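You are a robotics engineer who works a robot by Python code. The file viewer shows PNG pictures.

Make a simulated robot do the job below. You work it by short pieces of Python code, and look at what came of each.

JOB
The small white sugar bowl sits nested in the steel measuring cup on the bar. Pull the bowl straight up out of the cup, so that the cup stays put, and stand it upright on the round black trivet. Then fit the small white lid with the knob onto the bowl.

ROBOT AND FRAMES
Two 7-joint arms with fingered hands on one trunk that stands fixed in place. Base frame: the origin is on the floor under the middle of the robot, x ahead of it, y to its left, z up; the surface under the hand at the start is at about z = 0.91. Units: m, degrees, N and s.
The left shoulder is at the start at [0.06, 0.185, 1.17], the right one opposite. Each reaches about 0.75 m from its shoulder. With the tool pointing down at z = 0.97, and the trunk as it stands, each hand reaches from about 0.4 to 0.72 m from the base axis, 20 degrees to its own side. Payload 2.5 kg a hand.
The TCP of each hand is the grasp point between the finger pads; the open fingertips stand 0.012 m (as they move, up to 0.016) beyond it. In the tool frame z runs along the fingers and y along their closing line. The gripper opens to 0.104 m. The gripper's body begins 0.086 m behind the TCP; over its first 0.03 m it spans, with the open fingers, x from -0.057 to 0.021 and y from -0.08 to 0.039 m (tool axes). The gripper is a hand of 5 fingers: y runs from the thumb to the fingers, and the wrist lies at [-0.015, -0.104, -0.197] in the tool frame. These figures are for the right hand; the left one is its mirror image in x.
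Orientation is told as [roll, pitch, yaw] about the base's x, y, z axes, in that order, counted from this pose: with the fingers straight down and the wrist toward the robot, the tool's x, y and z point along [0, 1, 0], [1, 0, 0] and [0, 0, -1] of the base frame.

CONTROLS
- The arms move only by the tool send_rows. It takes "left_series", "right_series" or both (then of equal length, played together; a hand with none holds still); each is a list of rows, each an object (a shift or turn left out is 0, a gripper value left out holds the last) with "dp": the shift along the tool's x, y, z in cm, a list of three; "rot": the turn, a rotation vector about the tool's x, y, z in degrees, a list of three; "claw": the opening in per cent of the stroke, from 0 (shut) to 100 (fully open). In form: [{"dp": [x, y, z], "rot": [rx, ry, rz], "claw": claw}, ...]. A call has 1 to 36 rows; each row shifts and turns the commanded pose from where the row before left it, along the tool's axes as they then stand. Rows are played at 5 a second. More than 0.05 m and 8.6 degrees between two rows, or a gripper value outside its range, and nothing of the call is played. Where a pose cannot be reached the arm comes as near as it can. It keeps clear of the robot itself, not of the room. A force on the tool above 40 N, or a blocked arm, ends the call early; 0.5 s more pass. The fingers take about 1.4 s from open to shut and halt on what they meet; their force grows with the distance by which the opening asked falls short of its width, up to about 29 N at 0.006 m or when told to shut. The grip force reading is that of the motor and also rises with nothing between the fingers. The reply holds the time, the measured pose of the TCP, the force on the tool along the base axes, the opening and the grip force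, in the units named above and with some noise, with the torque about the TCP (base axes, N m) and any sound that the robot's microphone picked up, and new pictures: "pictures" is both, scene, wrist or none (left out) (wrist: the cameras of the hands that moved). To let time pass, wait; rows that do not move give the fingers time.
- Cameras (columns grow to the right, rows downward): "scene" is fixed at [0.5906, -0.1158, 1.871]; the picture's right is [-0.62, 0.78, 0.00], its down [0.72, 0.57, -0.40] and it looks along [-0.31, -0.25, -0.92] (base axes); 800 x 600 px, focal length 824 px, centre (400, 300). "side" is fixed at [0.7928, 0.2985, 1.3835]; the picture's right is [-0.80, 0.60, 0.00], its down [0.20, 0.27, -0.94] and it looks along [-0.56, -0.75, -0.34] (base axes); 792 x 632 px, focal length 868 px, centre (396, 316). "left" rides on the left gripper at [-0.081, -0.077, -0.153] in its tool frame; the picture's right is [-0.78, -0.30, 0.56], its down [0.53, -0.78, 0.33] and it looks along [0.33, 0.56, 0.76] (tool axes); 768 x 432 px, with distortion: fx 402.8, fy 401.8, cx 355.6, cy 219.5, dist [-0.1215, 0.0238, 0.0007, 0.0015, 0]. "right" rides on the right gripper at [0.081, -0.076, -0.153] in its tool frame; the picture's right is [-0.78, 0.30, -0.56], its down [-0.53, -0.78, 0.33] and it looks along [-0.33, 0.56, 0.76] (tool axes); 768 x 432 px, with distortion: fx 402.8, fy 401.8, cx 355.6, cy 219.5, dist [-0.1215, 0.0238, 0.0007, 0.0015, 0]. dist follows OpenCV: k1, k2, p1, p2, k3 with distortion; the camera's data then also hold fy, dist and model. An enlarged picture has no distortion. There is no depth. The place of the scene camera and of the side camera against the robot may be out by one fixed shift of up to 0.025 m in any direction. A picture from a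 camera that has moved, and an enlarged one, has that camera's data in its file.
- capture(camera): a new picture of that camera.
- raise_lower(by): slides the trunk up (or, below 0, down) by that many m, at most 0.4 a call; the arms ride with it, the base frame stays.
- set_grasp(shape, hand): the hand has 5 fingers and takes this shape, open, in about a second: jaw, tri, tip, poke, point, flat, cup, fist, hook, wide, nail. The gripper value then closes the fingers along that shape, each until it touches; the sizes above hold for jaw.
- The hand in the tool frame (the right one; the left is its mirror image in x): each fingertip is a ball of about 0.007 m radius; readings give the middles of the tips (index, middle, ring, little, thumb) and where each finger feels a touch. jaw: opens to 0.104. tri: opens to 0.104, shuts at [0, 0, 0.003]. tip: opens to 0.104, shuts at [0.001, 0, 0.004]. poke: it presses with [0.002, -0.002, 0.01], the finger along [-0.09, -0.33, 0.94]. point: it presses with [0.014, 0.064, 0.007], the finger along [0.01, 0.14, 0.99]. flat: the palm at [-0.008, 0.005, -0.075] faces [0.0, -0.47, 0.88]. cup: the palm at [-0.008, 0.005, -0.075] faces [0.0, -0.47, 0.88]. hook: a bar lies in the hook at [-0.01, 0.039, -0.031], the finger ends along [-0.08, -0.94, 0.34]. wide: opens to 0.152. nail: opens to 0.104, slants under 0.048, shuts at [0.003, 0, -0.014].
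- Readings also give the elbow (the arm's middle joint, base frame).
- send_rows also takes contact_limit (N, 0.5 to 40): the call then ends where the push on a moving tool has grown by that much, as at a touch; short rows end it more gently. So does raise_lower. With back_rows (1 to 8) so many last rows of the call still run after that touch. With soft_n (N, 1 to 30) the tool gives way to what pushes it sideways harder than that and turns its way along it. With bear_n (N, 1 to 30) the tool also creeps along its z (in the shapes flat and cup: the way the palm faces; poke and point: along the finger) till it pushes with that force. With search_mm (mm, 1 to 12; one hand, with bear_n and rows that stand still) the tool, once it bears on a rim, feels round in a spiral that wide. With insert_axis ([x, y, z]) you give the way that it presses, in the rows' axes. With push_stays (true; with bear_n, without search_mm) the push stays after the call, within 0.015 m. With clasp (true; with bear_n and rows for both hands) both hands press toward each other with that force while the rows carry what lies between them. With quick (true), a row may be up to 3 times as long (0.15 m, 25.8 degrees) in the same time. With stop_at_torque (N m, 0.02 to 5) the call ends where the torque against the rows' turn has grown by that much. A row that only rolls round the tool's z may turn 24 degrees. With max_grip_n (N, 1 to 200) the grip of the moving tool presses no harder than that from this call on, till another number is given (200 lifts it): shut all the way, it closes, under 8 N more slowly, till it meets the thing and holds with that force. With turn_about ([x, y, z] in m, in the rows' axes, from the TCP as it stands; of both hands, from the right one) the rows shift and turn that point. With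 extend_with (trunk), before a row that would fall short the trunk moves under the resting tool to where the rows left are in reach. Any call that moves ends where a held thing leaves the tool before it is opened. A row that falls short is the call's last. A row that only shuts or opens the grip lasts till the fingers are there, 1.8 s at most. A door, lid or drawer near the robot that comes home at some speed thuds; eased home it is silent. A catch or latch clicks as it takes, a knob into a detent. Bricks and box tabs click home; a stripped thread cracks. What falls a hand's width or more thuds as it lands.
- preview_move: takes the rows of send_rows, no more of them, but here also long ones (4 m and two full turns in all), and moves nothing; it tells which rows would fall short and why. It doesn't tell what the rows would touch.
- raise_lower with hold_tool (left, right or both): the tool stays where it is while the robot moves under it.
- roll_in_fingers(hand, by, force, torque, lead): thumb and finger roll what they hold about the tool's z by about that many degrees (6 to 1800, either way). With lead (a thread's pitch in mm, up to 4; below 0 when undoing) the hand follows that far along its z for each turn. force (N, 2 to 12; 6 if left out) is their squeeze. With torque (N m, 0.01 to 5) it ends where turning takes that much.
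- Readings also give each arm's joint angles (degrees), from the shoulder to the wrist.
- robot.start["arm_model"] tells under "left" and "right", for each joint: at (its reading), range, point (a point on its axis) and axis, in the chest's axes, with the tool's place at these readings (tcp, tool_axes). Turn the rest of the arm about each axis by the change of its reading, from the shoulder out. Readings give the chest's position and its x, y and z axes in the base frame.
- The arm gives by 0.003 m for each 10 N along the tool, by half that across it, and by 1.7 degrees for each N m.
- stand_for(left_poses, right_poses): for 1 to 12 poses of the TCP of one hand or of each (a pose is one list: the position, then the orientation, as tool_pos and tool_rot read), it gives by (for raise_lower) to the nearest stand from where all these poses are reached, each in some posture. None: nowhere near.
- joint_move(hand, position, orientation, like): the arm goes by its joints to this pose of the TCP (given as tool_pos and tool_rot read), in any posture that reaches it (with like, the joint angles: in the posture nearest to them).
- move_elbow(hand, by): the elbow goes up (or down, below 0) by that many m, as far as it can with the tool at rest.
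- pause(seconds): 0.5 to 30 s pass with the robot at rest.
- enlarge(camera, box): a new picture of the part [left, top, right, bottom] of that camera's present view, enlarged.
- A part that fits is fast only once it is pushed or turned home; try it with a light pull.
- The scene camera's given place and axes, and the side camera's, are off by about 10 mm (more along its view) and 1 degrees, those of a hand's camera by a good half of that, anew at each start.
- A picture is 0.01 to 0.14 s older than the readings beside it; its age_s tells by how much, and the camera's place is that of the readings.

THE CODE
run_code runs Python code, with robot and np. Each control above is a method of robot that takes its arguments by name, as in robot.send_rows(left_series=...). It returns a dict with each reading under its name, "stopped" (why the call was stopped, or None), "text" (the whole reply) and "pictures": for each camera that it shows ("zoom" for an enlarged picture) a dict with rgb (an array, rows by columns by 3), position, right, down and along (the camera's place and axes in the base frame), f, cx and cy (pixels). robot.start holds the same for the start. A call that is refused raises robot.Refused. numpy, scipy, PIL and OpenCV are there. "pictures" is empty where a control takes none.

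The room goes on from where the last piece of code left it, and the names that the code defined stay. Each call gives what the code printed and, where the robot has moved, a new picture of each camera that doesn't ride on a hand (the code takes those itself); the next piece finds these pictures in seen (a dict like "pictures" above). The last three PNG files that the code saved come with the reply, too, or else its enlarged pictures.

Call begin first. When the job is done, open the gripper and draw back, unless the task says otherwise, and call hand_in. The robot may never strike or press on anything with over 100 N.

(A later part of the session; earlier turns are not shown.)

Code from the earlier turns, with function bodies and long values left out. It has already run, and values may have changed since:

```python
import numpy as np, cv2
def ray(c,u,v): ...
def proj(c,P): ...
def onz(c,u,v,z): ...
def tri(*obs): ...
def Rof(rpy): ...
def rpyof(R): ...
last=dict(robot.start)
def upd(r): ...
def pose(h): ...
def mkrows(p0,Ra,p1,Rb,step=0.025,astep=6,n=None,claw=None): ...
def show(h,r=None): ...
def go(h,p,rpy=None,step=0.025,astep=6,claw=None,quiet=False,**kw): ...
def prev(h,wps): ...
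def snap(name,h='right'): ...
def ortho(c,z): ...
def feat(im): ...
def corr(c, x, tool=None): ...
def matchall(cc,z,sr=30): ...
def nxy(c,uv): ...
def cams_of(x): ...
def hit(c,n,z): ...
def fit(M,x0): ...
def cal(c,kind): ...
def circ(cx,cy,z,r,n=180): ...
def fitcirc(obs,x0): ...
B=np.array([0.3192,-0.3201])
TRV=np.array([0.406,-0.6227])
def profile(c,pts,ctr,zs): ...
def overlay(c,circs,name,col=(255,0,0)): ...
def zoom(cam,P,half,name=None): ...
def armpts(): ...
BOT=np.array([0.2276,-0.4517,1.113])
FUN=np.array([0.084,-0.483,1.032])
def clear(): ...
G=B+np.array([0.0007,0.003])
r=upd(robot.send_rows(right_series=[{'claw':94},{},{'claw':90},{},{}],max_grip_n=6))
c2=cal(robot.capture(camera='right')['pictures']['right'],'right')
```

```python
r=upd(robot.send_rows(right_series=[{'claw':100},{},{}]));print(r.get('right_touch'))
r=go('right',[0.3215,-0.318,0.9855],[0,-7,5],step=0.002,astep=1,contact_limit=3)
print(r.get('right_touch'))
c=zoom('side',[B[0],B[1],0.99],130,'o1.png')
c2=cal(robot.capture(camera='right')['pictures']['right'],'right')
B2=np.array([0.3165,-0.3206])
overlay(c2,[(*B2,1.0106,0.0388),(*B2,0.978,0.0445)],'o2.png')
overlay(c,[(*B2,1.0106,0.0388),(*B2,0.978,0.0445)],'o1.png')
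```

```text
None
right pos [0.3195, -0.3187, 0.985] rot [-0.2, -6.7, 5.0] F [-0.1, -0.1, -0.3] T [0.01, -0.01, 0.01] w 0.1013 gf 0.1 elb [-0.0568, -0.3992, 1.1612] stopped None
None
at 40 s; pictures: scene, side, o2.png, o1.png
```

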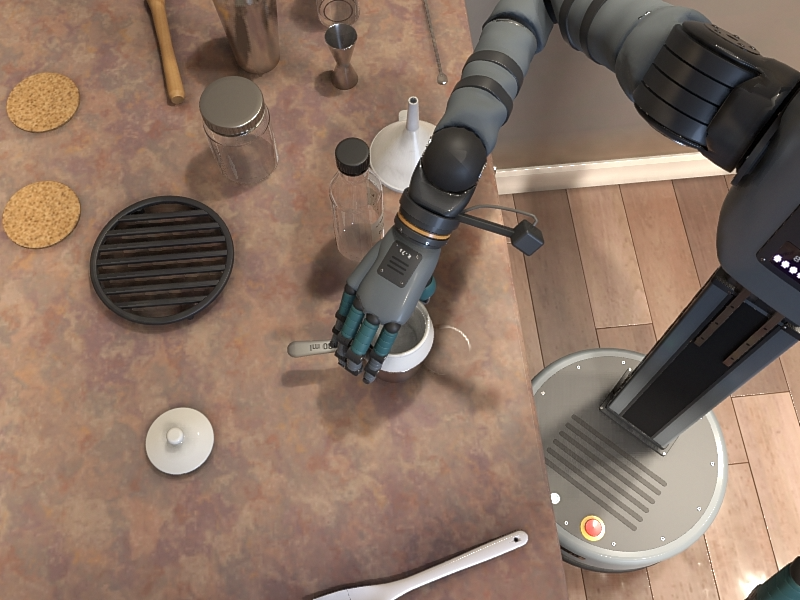

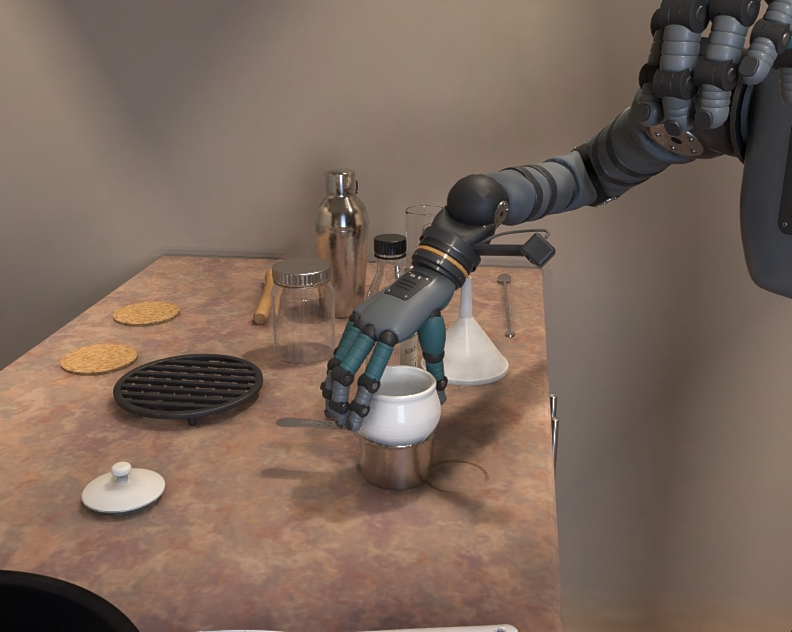

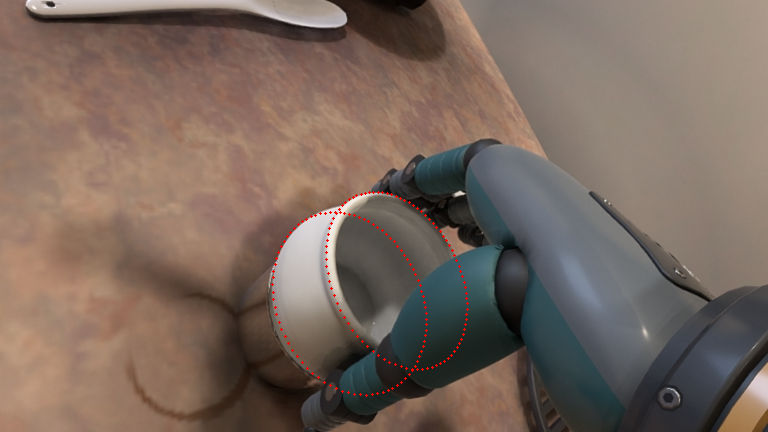

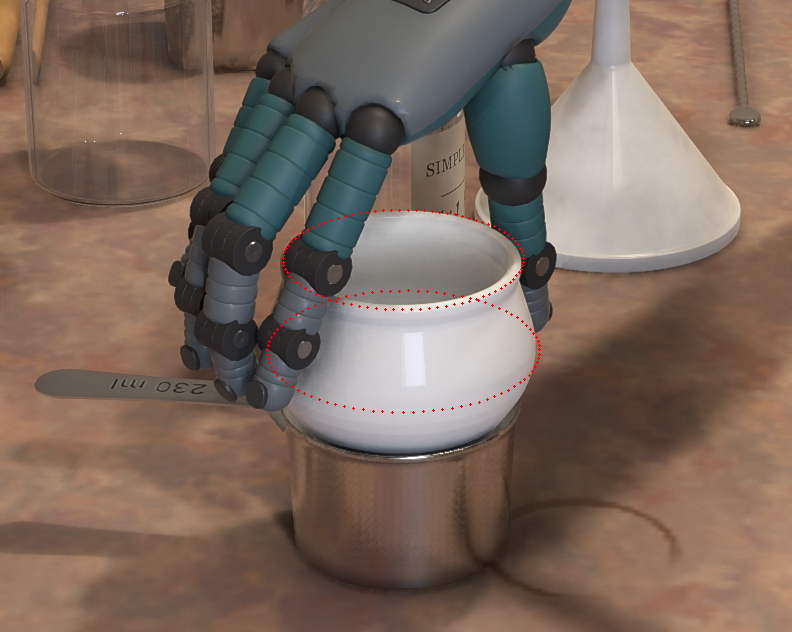

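```python
for cl in (94,90,84):
    r=upd(robot.send_rows(right_series=[{'claw':cl},{},{},{}],max_grip_n=8));show('right');print('  ',r.get('right_touch'),r['right_fingertips'])
c=zoom('side',[B[0],B[1],0.99],130,'o1.png')
c2=cal(robot.capture(camera='right')['pictures']['right'],'right')
B2=np.array([0.318,-0.320])
overlay(c2,[(*B2,1.0106,0.0388),(*B2,0.978,0.0445)],'o2.png')
overlay(c,[(*B2,1.0106,0.0388),(*B2,0.978,0.0445)],'o1.png')
```

```text
right pos [0.3198, -0.3188, 0.9852] rot [-0.2, -6.7, 4.9] F [0.1, -0.3, 0.1] T [0.0, -0.02, 0.04] w 0.0947 gf 0.1 elb [-0.0568, -0.3992, 1.1612] stopped None
   [[0.0063, 0.039, -0.0242], None, None, None, None] [[0.0063, 0.0561, 0.0032], [-0.0113, 0.056, 0.0045], [-0.0277, 0.0555, -0.0001], [-0.0433, 0.0545, -0.0178], [-0.0003, -0.0562, 0.0019]]
right pos [0.3206, -0.3177, 0.9849] rot [-0.2, -6.7, 4.9] F [0.9, 1.2, 1.4] T [0.0, -0.03, -0.01] w 0.0924 gf 2.3 elb [-0.0555, -0.4009, 1.1636] stopped None
   [[0.007, 0.0399, -0.0239], None, None, None, [0.0012, -0.0452, -0.001]] [[0.0063, 0.0561, 0.0032], [-0.0109, 0.0501, 0.0035], [-0.0275, 0.0493, -0.0001], [-0.0431, 0.0489, -0.015], [0.0001, -0.0526, 0.0045]]
right pos [0.3203, -0.3178, 0.9845] rot [-0.2, -6.7, 4.9] F [0.9, -0.4, 0.4] T [0.05, -0.04, -0.03] w 0.0867 gf 4.6 elb [-0.0559, -0.3997, 1.1626] stopped None
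   [[0.0076, 0.0414, -0.0238], None, None, None, [0.0013, -0.0444, -0.0025]] [[0.0057, 0.0528, 0.0058], [-0.0114, 0.0481, 0.0036], [-0.0265, 0.0471, 0.0009], [-0.0433, 0.0476, -0.0149], [0.0001, -0.0499, 0.0034]]
at 44 s; pictures: scene, side, o2.png, o1.png
```

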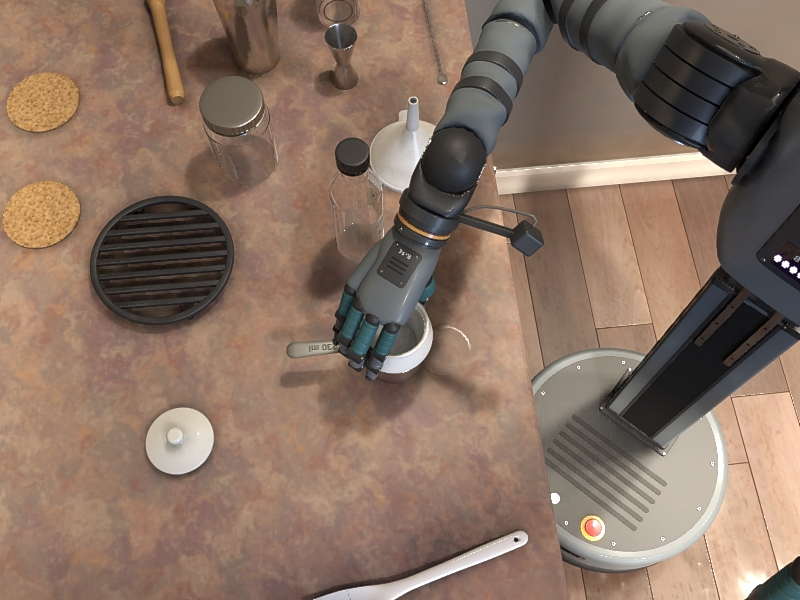

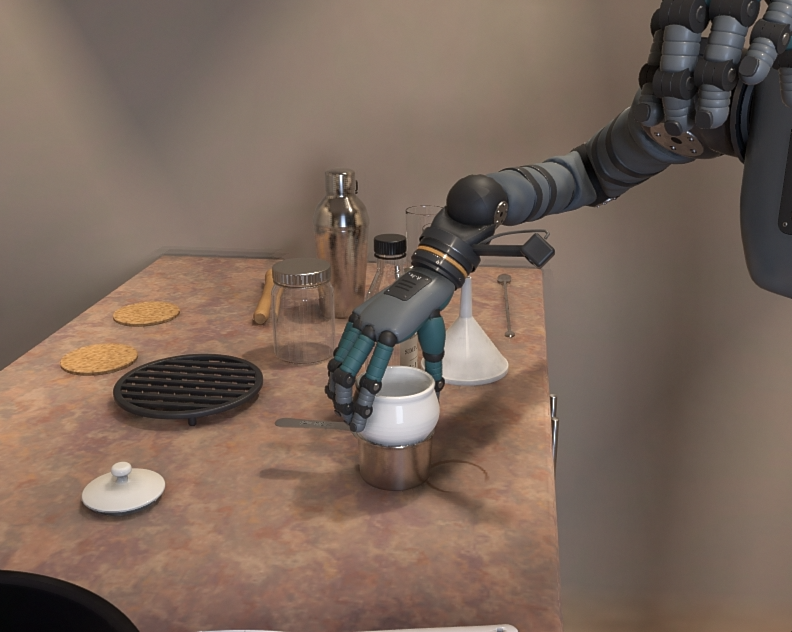

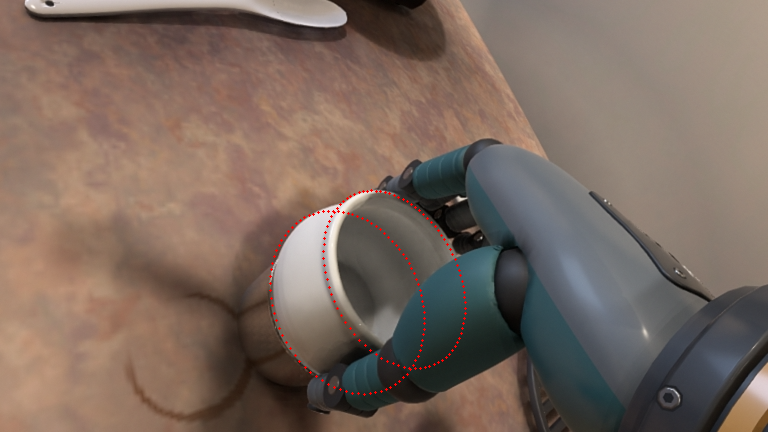

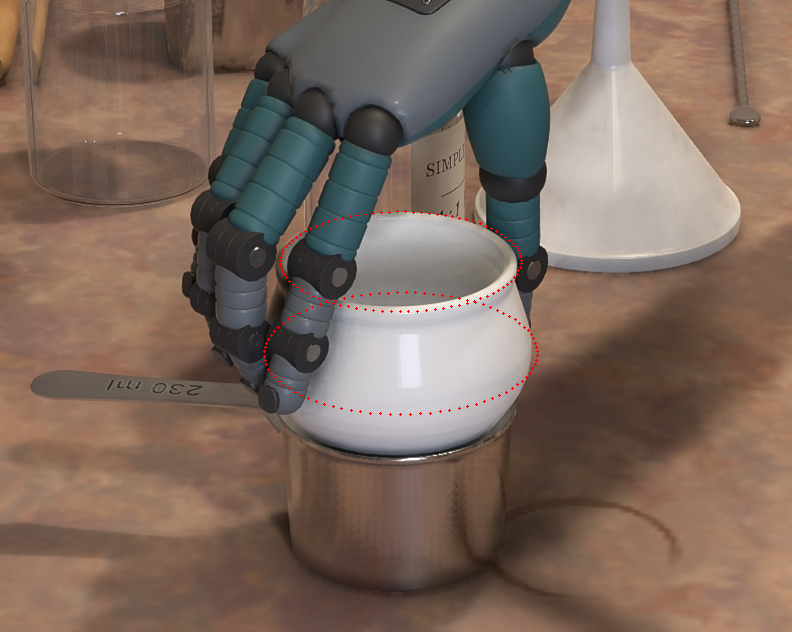

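```python
for cl in (76,0):
    r=upd(robot.send_rows(right_series=[{'claw':cl},{},{},{},{}],max_grip_n=10));show('right');print('  ',r.get('right_touch'),r['right_fingertips'])
r=upd(robot.pause(seconds=1.0));show('right');print('  ',r.get('right_touch'),r['right_fingertips'])
c=zoom('side',[B[0],B[1],0.99],130,'o1.png')
c2=cal(robot.capture(camera='right')['pictures']['right'],'right')
overlay(c2,[(*B,1.0106,0.0388),(*B,0.978,0.0445)],'o2.png')
overlay(c,[(*B,1.0106,0.0388),(0.3184,-0.3203,0.9592,0.0393)],'o1.png')
```

```text
right pos [0.3208, -0.3186, 0.9833] rot [-0.1, -6.6, 4.9] F [-0.7, -0.4, -0.8] T [-0.01, -0.02, 0.01] w 0.0843 gf 10.2 elb [-0.0559, -0.3997, 1.1626] stopped None
   [[0.0075, 0.042, -0.0251], [-0.0099, 0.0434, 0.0043], None, None, [0.0017, -0.0431, -0.0012]] [[0.0056, 0.0485, 0.0038], [-0.0114, 0.0481, 0.0036], [-0.0267, 0.0452, -0.0001], [-0.0424, 0.0461, -0.0143], [0.0016, -0.0481, 0.0023]]
right pos [0.3208, -0.3186, 0.9833] rot [-0.1, -6.6, 4.9] F [0.0, -0.5, 0.6] T [0.0, 0.04, 0.02] w 0.0843 gf 9.7 elb [-0.0559, -0.3997, 1.1626] stopped None
   [[0.0063, 0.0421, -0.0248], [-0.0098, 0.0434, 0.0032], None, None, [0.001, -0.0436, -0.0006]] [[0.0056, 0.0485, 0.0038], [-0.0114, 0.0481, 0.0036], [-0.0267, 0.0452, -0.0001], [-0.0424, 0.0461, -0.0143], [0.0016, -0.0481, 0.0023]]
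right pos [0.3208, -0.3185, 0.9833] rot [-0.1, -6.6, 4.9] F [-0.5, 1.2, 0.4] T [-0.01, 0.03, -0.02] w 0.0845 gf 9.6 elb [-0.0559, -0.3997, 1.1626] stopped None
   [[0.0069, 0.0422, -0.0249], [-0.01, 0.0438, 0.0039], None, None, [0.0013, -0.0442, -0.0015]] [[0.0059, 0.0498, 0.0041], [-0.0114, 0.0481, 0.0036], [-0.0267, 0.0452, -0.0001], [-0.0424, 0.0461, -0.0143], [-0.0005, -0.0478, 0.0025]]
at 47 s; pictures: scene, side, o2.png, o1.png
```

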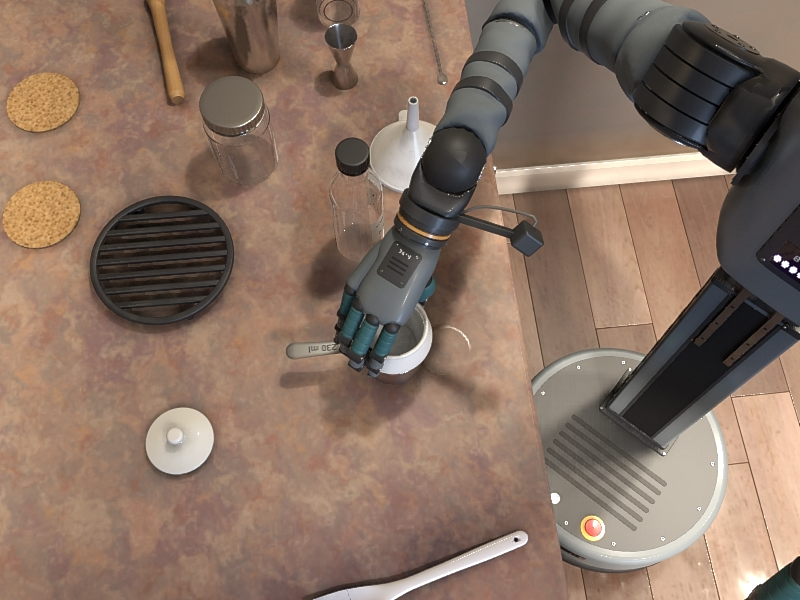

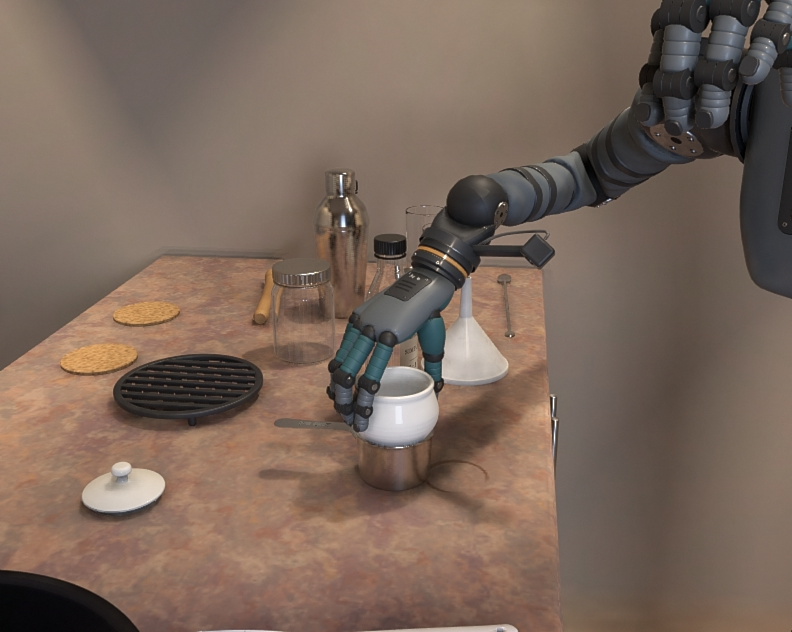

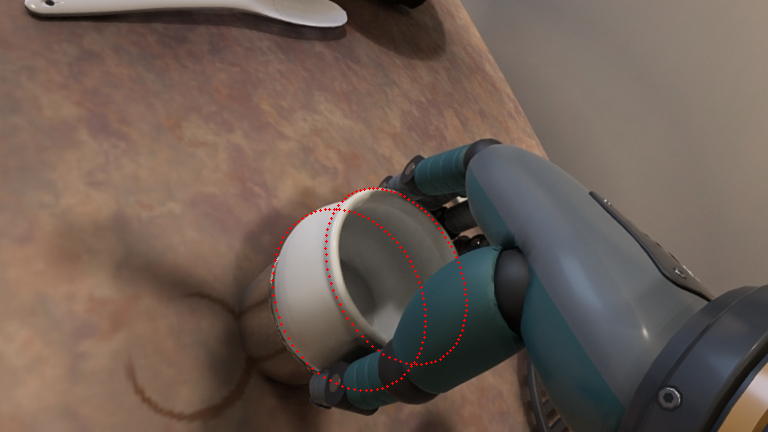

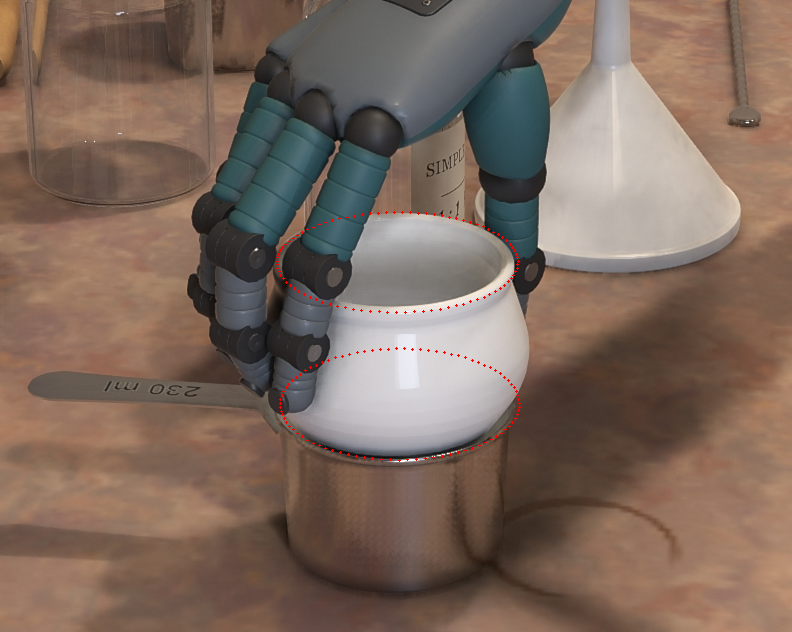

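```python
def rel(h,d,n=1,extra=0,**kw):
    p,R=pose(h);rows=[{'dp':[float(x) for x in R.T@np.array(d)/n*100]} for i in range(n)]+[{}]*extra
    r=upd(robot.send_rows(**{h+'_series':rows},**kw));show(h,r);return r
r=rel('right',[0,0,0.007],n=7,extra=4);print('  ',r.get('right_touch'))
c=zoom('side',[B[0],B[1],0.97],110,'o1.png')
overlay(c,[(*B,1.0106,0.0388),(0.3184,-0.3203,0.9592,0.0393),(0.3182,-0.321,0.9088,0.0358)],'o1.png')
```

```text
right pos [0.3194, -0.3188, 0.9904] rot [-0.1, -6.6, 4.9] F [-1.0, -0.2, -2.5] T [0.0, 0.0, -0.02] w 0.0846 gf 10.3 elb [-0.0594, -0.3906, 1.1544] stopped None
   [[0.0077, 0.0427, -0.0256], [-0.0103, 0.0431, 0.0041], None, None, [0.0013, -0.0437, -0.0006]]
at 49 s; pictures: scene, side, o1.png
```

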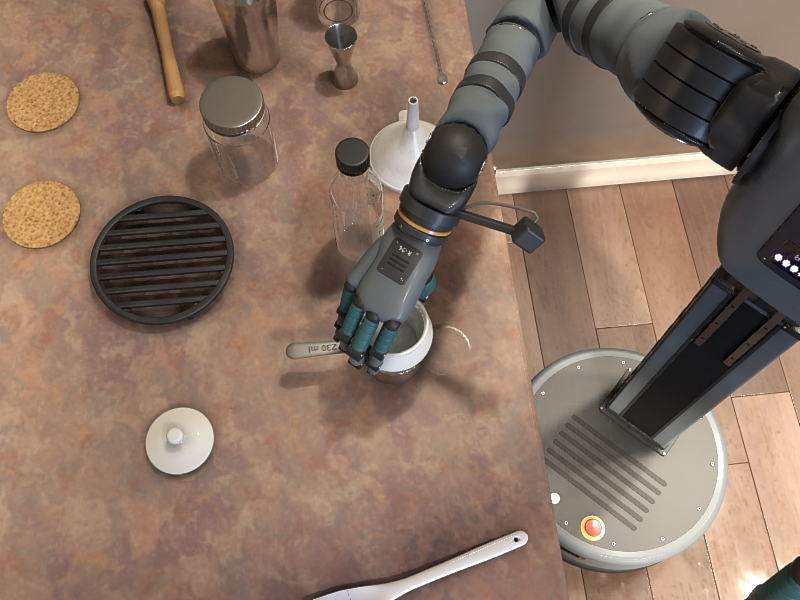

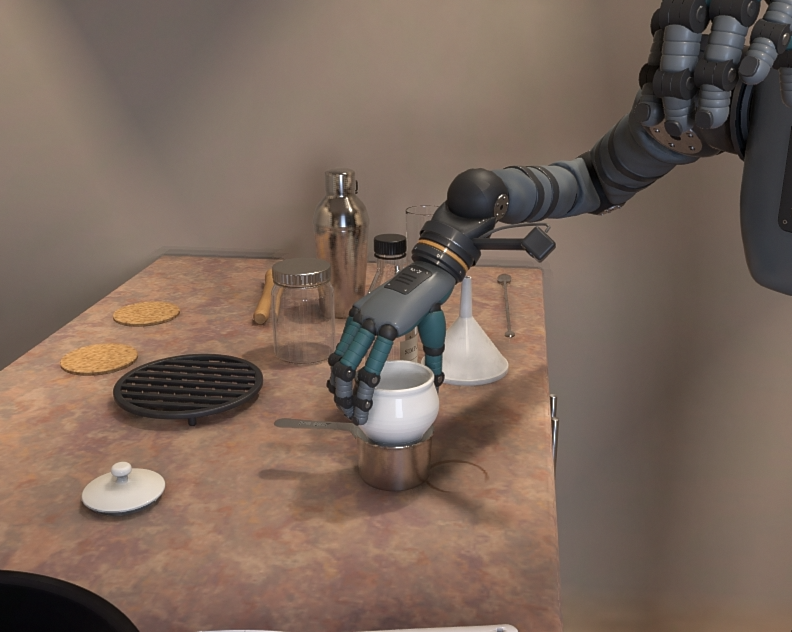

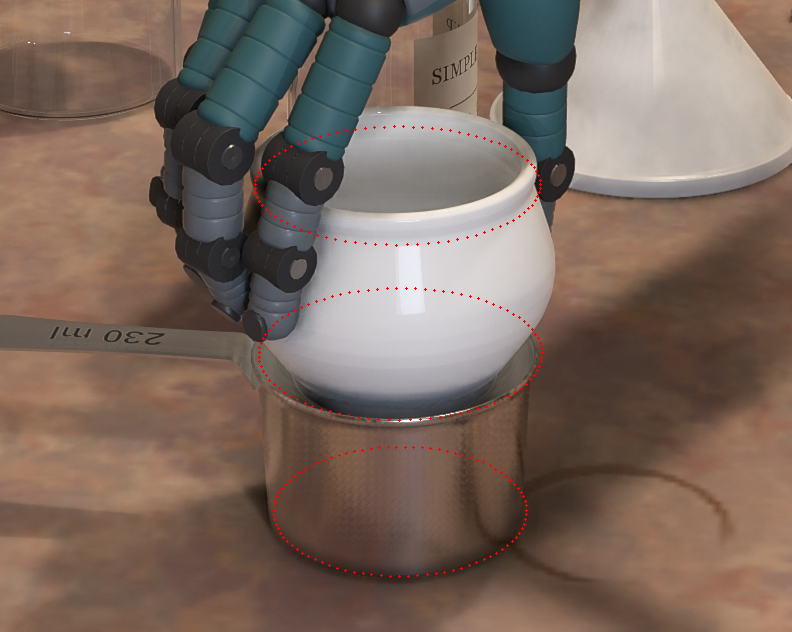

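```python
r=rel('right',[0,0,0.02],n=8,extra=1);print('  ',r.get('right_touch'),clear(),last['right_joint angles'])
r=rel('right',[0,0,0.035],n=7,extra=4);print('  ',r.get('right_touch'),clear(),last['right_joint angles'])
c=zoom('side',[B[0],B[1],1.0],130,'o1.png')
p,R=pose('right');dz=p[2]-0.9833
overlay(c,[(p[0]-0.0005,p[1]-0.0015,1.0106+dz,0.0388),(p[0]-0.0005,p[1]-0.0015,0.95+dz,0.028),(0.3184,-0.3203,0.9592,0.0393),(0.3182,-0.321,0.9088,0.0358)],'o1.png')
c2=cal(robot.capture(camera='right')['pictures']['right'],'right')
overlay(c2,[(p[0]-0.0005,p[1]-0.0015,1.0106+dz,0.0388)],'o2.png')
```

```text
right pos [0.3197, -0.319, 1.0122] rot [-0.1, -6.6, 4.9] F [0.4, -0.1, -1.9] T [-0.05, 0.01, 0.01] w 0.0846 gf 10.0 elb [-0.0565, -0.3963, 1.159] stopped None
   [[0.0071, 0.0423, -0.0253], [-0.0096, 0.0424, 0.0036], None, None, [0.0011, -0.0432, -0.0008]] [0.139, 0.182] [-48.2, 49.0, 41.9, 138.9, 52.9, -57.9, 13.6]
right pos [0.3194, -0.318, 1.0458] rot [-0.1, -6.7, 4.9] F [0.7, 0.1, -1.6] T [0.0, -0.01, 0.05] w 0.0851 gf 10.2 elb [-0.0454, -0.4067, 1.1661] stopped None
   [[0.0069, 0.0428, -0.0243], [-0.0105, 0.0438, 0.0045], None, None, [0.0011, -0.0429, -0.0013]] [0.16, 0.189] [-47.3, 51.2, 49.6, 141.6, 59.3, -64.2, 15.1]
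at 53 s; pictures: scene, side, o1.png, o2.png
```

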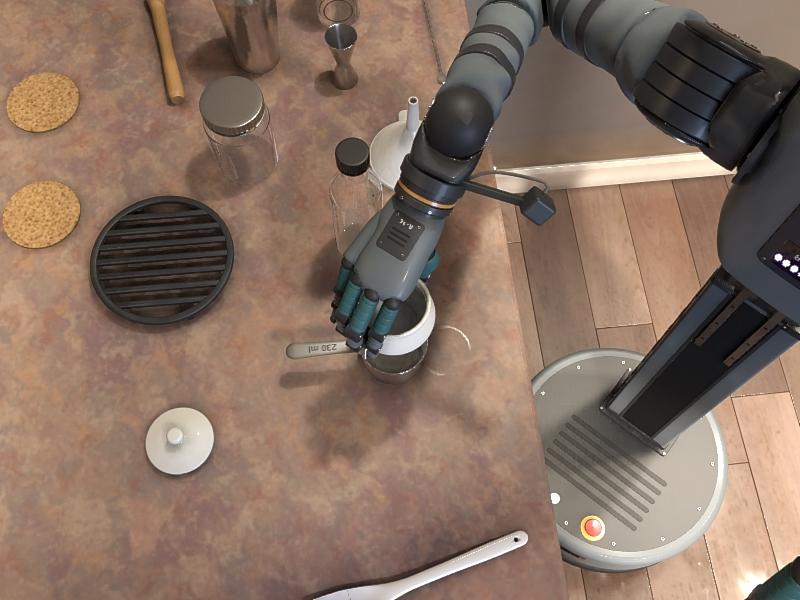

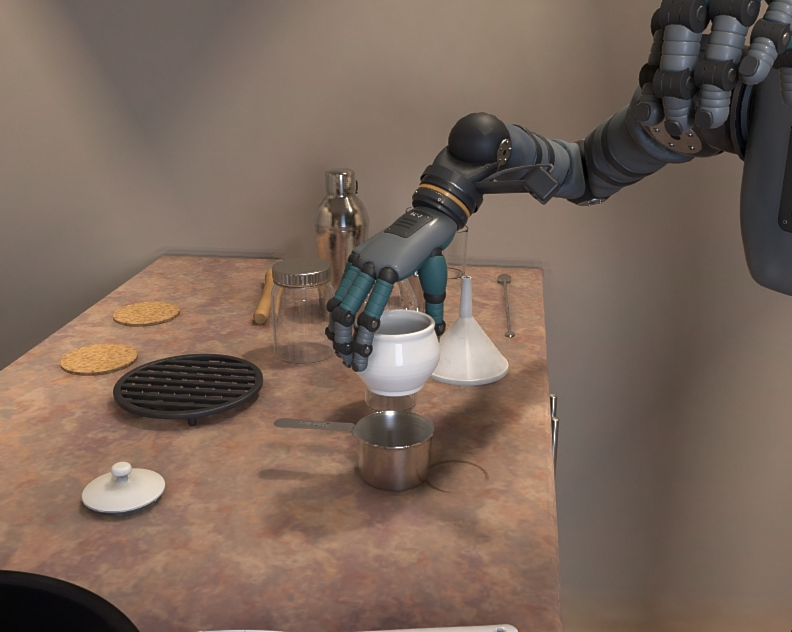

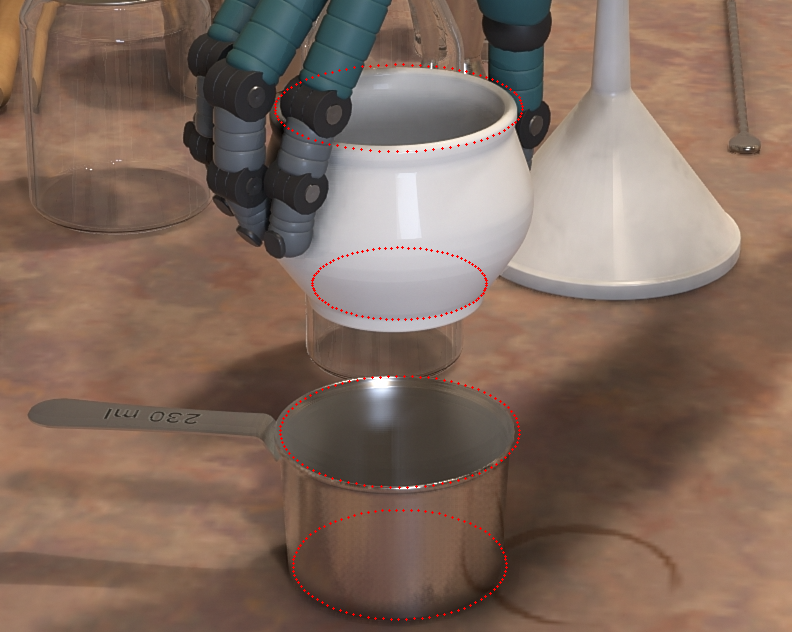

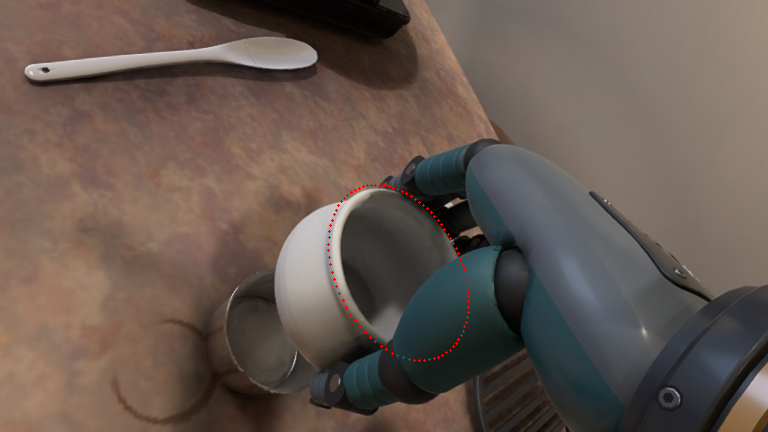

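```python
r=go('right',[0.38,-0.33,1.08],[0,-6.7,0],step=0.015,astep=3);print(clear(),last['right_joint angles'])
r=go('right',[0.45,-0.38,1.10],[0,-6.7,-20],step=0.015,astep=3);print(clear(),last['right_joint angles'])
r=upd(robot.move_elbow(hand='right',by=0.15));show('right');print(clear(),last['right_joint angles'],r.get('right_touch'))
```

```text
right pos [0.3818, -0.3289, 1.0811] rot [0.1, -6.8, -0.1] F [-0.4, 0.3, -2.2] T [0.01, 0.0, -0.02] w 0.0851 gf 9.8 elb [0.0202, -0.4423, 1.2049] stopped None
[0.159, 0.189] [-36.1, 69.2, 42.6, 132.6, 59.6, -65.8, 30.1]
right pos [0.4492, -0.3813, 1.1008] rot [0.1, -6.5, -19.7] F [-0.3, 1.3, -1.7] T [0.01, -0.02, 0.02] w 0.0851 gf 10.0 elb [0.0879, -0.453, 1.2913] stopped None
[0.183, 0.261] [-32.1, 92.7, 31.7, 117.1, 55.9, -61.4, 58.1]
right pos [0.4478, -0.3803, 1.1006] rot [0.1, -6.5, -19.7] F [-0.3, 0.2, -2.2] T [0.01, 0.06, -0.05] w 0.0851 gf 9.8 elb [0.1209, -0.3949, 1.4431] stopped None
[0.221, 0.368] [-14.5, 130.7, -12.2, 117.2, 55.0, -27.1, 90.3] [[0.0071, 0.0426, -0.0241], [-0.0101, 0.043, 0.0047], None, None, [0.0013, -0.0431, -0.001]]
at 59 s; pictures: scene, side
```

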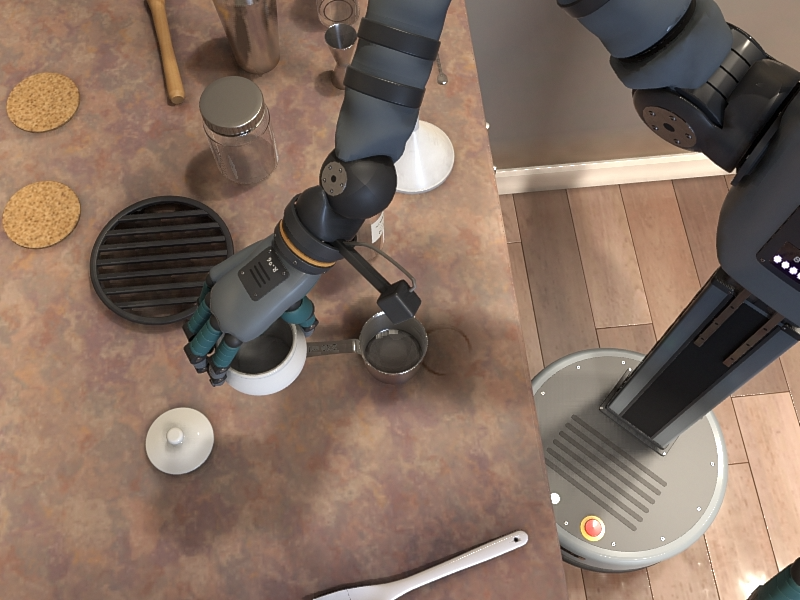

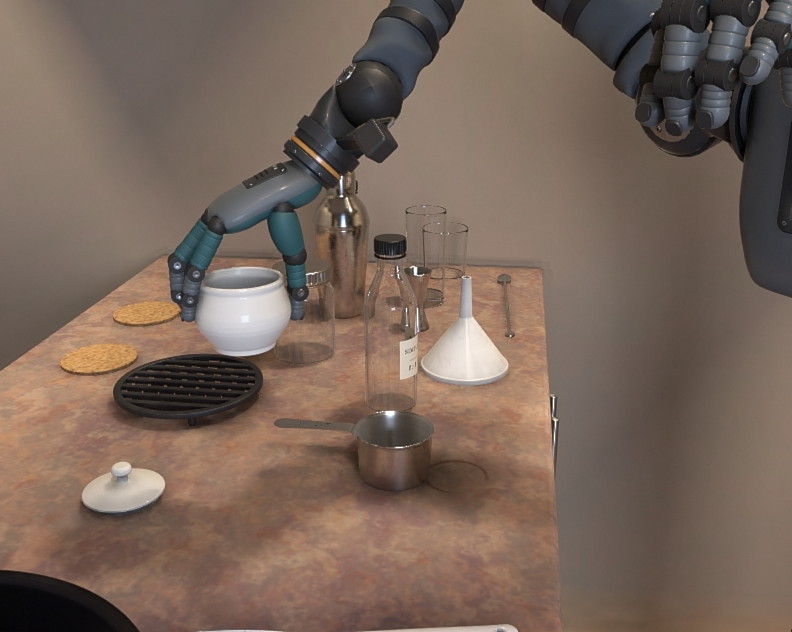

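```python
for p,y in [([0.45,-0.47,1.09],-30),([0.435,-0.55,1.08],-38),([TRV[0],TRV[1],1.06],-45),([TRV[0],TRV[1],1.02],-45)]:
    r=go('right',p,[0,-6.7,y],step=0.015,astep=3);print(clear(),last['right_joint angles'])
    if min(clear())<0.11 or r['stopped']:break
p,R=pose('right');dz=p[2]-0.9833
c=zoom('side',[TRV[0],TRV[1],0.98],110)
overlay(c,[(p[0],p[1],1.0106+dz,0.0388),(p[0],p[1],0.947+dz,0.026),(*TRV,0.9247,0.0895),(*TRV,0.9247,0.026)],'o1.png')
c=zoom('scene',[TRV[0],TRV[1],0.98],110)
overlay(c,[(p[0],p[1],1.0106+dz,0.0388),(*TRV,0.9247,0.0895)],'o2.png')
```

```text
right pos [0.4503, -0.4709, 1.0899] rot [0.0, -7.0, -29.9] F [-0.5, 0.7, -2.0] T [0.01, -0.02, 0.01] w 0.0851 gf 9.7 elb [0.1269, -0.3959, 1.431] stopped None
[0.194, 0.349] [-17.5, 129.2, -18.8, 103.9, 60.7, -21.6, 86.8]
right pos [0.4358, -0.5502, 1.0807] rot [0.0, -6.6, -38.2] F [-0.3, 1.2, -1.9] T [0.01, -0.01, 0.0] w 0.0851 gf 10.4 elb [0.1483, -0.3919, 1.4302] stopped None
[0.184, 0.336] [-24.4, 132.1, -27.5, 91.3, 74.1, -10.4, 81.6]
right pos [0.4059, -0.6219, 1.0588] rot [0.0, -6.6, -45.1] F [-0.2, -0.6, -2.1] T [0.02, 0.0, 0.02] w 0.0851 gf 10.1 elb [0.1302, -0.4262, 1.3912] stopped None
[0.176, 0.307] [-23.6, 120.6, -28.0, 78.8, 90.9, -13.2, 58.4]
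right pos [0.406, -0.6237, 1.0198] rot [0.0, -6.9, -45.0] F [0.3, 0.3, -1.6] T [0.05, 0.0, 0.01] w 0.0851 gf 10.3 elb [0.1276, -0.4343, 1.3585] stopped None
[0.146, 0.277] [-29.3, 114.1, -21.2, 76.9, 71.9, -14.2, 72.6]
at 65 s; pictures: scene, side, o1.png, o2.png
```

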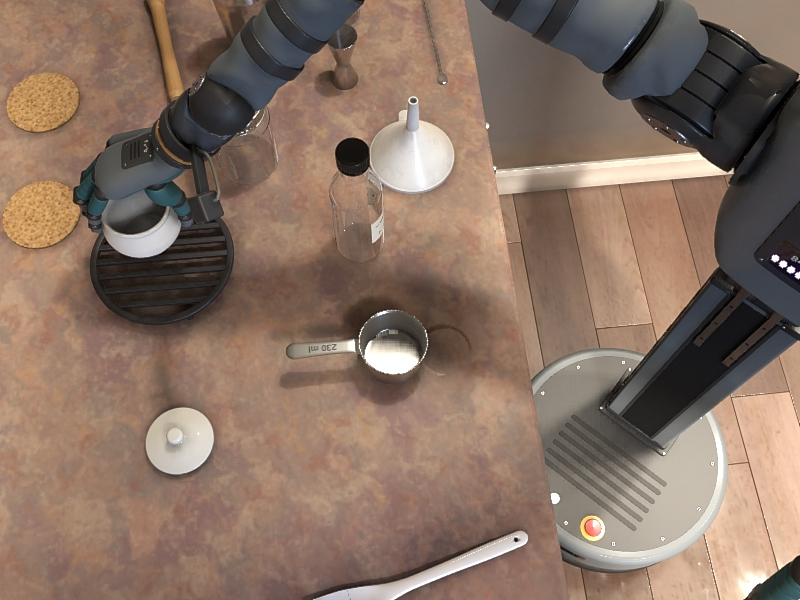

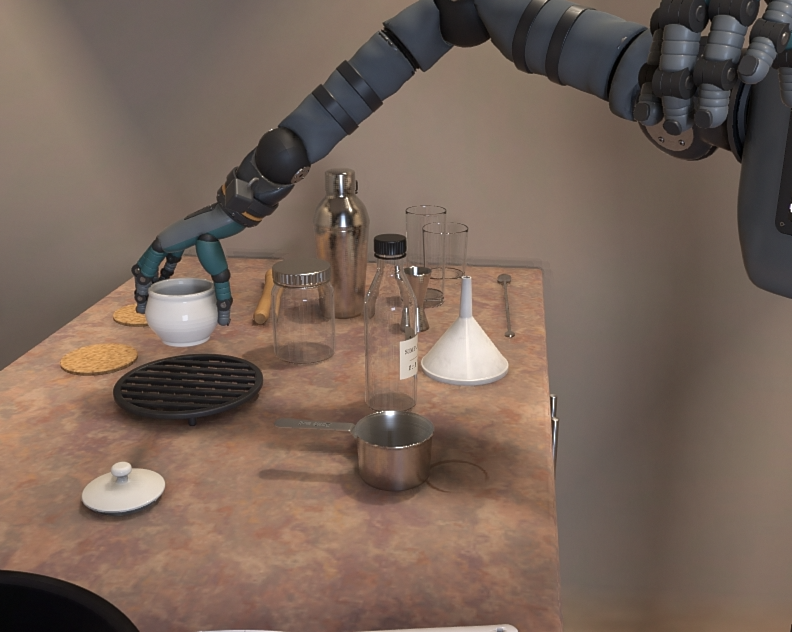

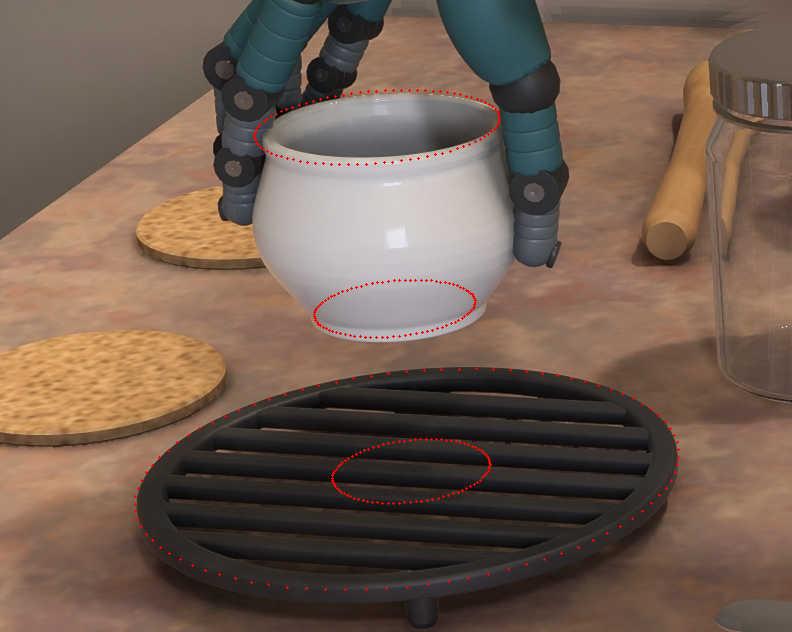

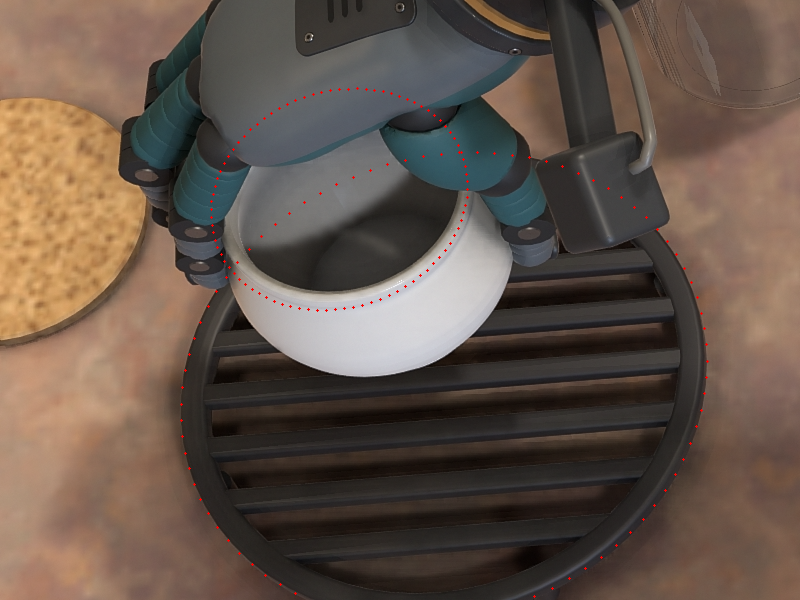

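```python
T2=TRV+np.array([0.001,-0.001])
for z in (1.0,0.985,0.972):
    r=go('right',[T2[0],T2[1],z],[0,-6.7,-45],step=0.007,astep=3,contact_limit=3);print(clear(),last['right_joint angles'])
    if min(clear())<0.10 or r['stopped']:break
p,R=pose('right');dz=p[2]-0.9833
c=zoom('side',[TRV[0],TRV[1],0.96],100)
overlay(c,[(p[0],p[1],1.0106+dz,0.0388),(*TRV,0.9247,0.026)],'o1.png')
```

```text
right pos [0.4065, -0.6246, 1.0014] rot [-0.1, -6.9, -45.0] F [0.6, -0.1, -1.7] T [-0.03, 0.01, 0.01] w 0.0851 gf 10.0 elb [0.1254, -0.4374, 1.3407] stopped None
[0.133, 0.262] [-33.8, 110.2, -15.2, 75.3, 66.3, -15.6, 74.8]
right pos [0.4056, -0.6221, 0.9846] rot [-0.2, -6.5, -45.1] F [0.1, 1.2, -2.8] T [-0.03, 0.0, -0.01] w 0.0846 gf 10.4 elb [0.1227, -0.443, 1.3258] stopped None
[0.12, 0.25] [-39.4, 107.5, -8.7, 73.9, 62.1, -16.6, 76.6]
right pos [0.4071, -0.6219, 0.9717] rot [0.3, -6.6, -45.1] F [0.6, 0.3, -1.8] T [0.04, 0.01, 0.02] w 0.0846 gf 10.4 elb [0.1275, -0.4428, 1.313] stopped None
[0.111, 0.241] [-46.2, 106.3, -2.7, 71.9, 60.3, -15.6, 78.0]
at 69 s; pictures: scene, side, o1.png
```

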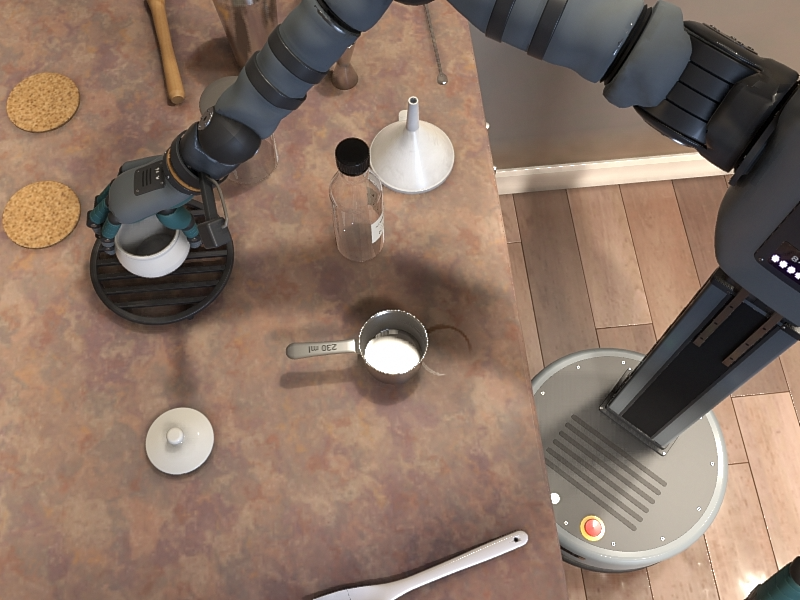

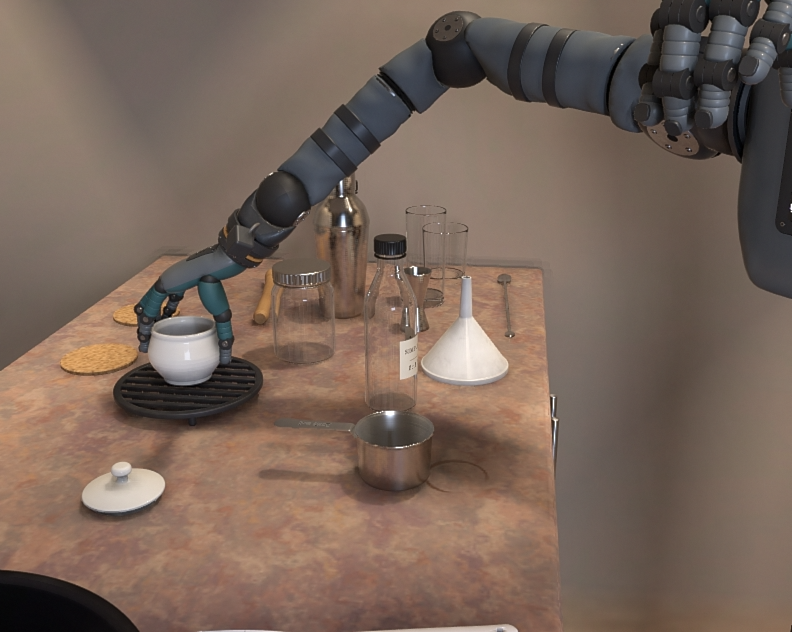

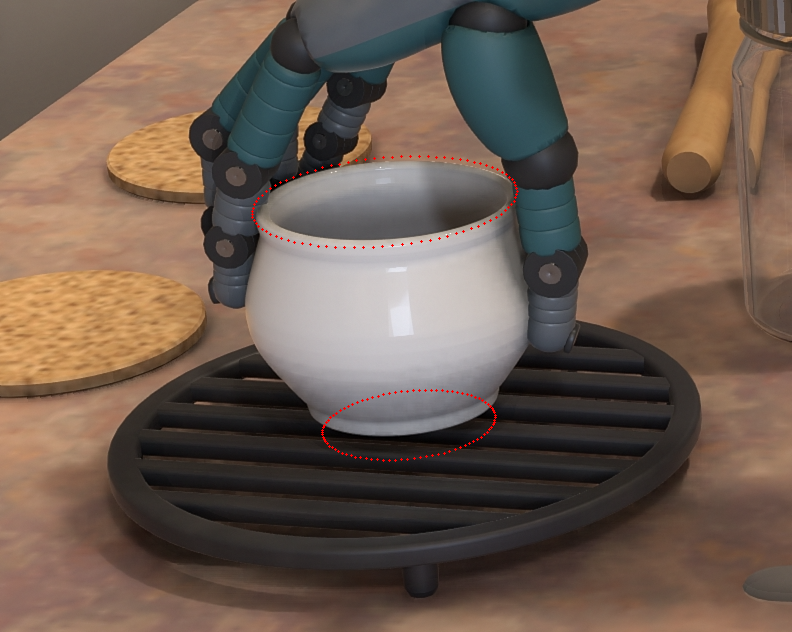

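```python
r=rel('right',[0,0,-0.016],n=20,contact_limit=3);print(clear())
r=upd(robot.pause(seconds=1.0));show('right');print(r.get('right_touch'))
p,R=pose('right');dz=p[2]-0.9833
c=zoom('side',[TRV[0],TRV[1],0.96],100)
overlay(c,[(p[0],p[1],1.0106+dz,0.0388),(*TRV,0.9247,0.028)],'o1.png')
```

```text
right pos [0.4082, -0.6221, 0.9639] rot [0.3, -6.4, -45.0] F [-0.8, 0.3, -1.2] T [-0.03, 0.08, 0.02] w 0.0846 gf 9.7 elb [0.1332, -0.4463, 1.3112] stopped stopped in row 13 (right hand): the force on the tool changed by as much as was asked; the commanded pose now lies on the row's line, as far along as the tool got
[0.109, 0.239]
right pos [0.4084, -0.6223, 0.964] rot [0.2, -6.5, -45.1] F [0.5, 0.3, -1.2] T [-0.01, 0.03, 0.01] w 0.0846 gf 9.9 elb [0.1332, -0.4463, 1.3112] stopped None
[[0.0076, 0.0416, -0.0247], [-0.0104, 0.0427, 0.0041], None, None, [0.0009, -0.0423, -0.0003]]
at 74 s; pictures: scene, side, o1.png
```

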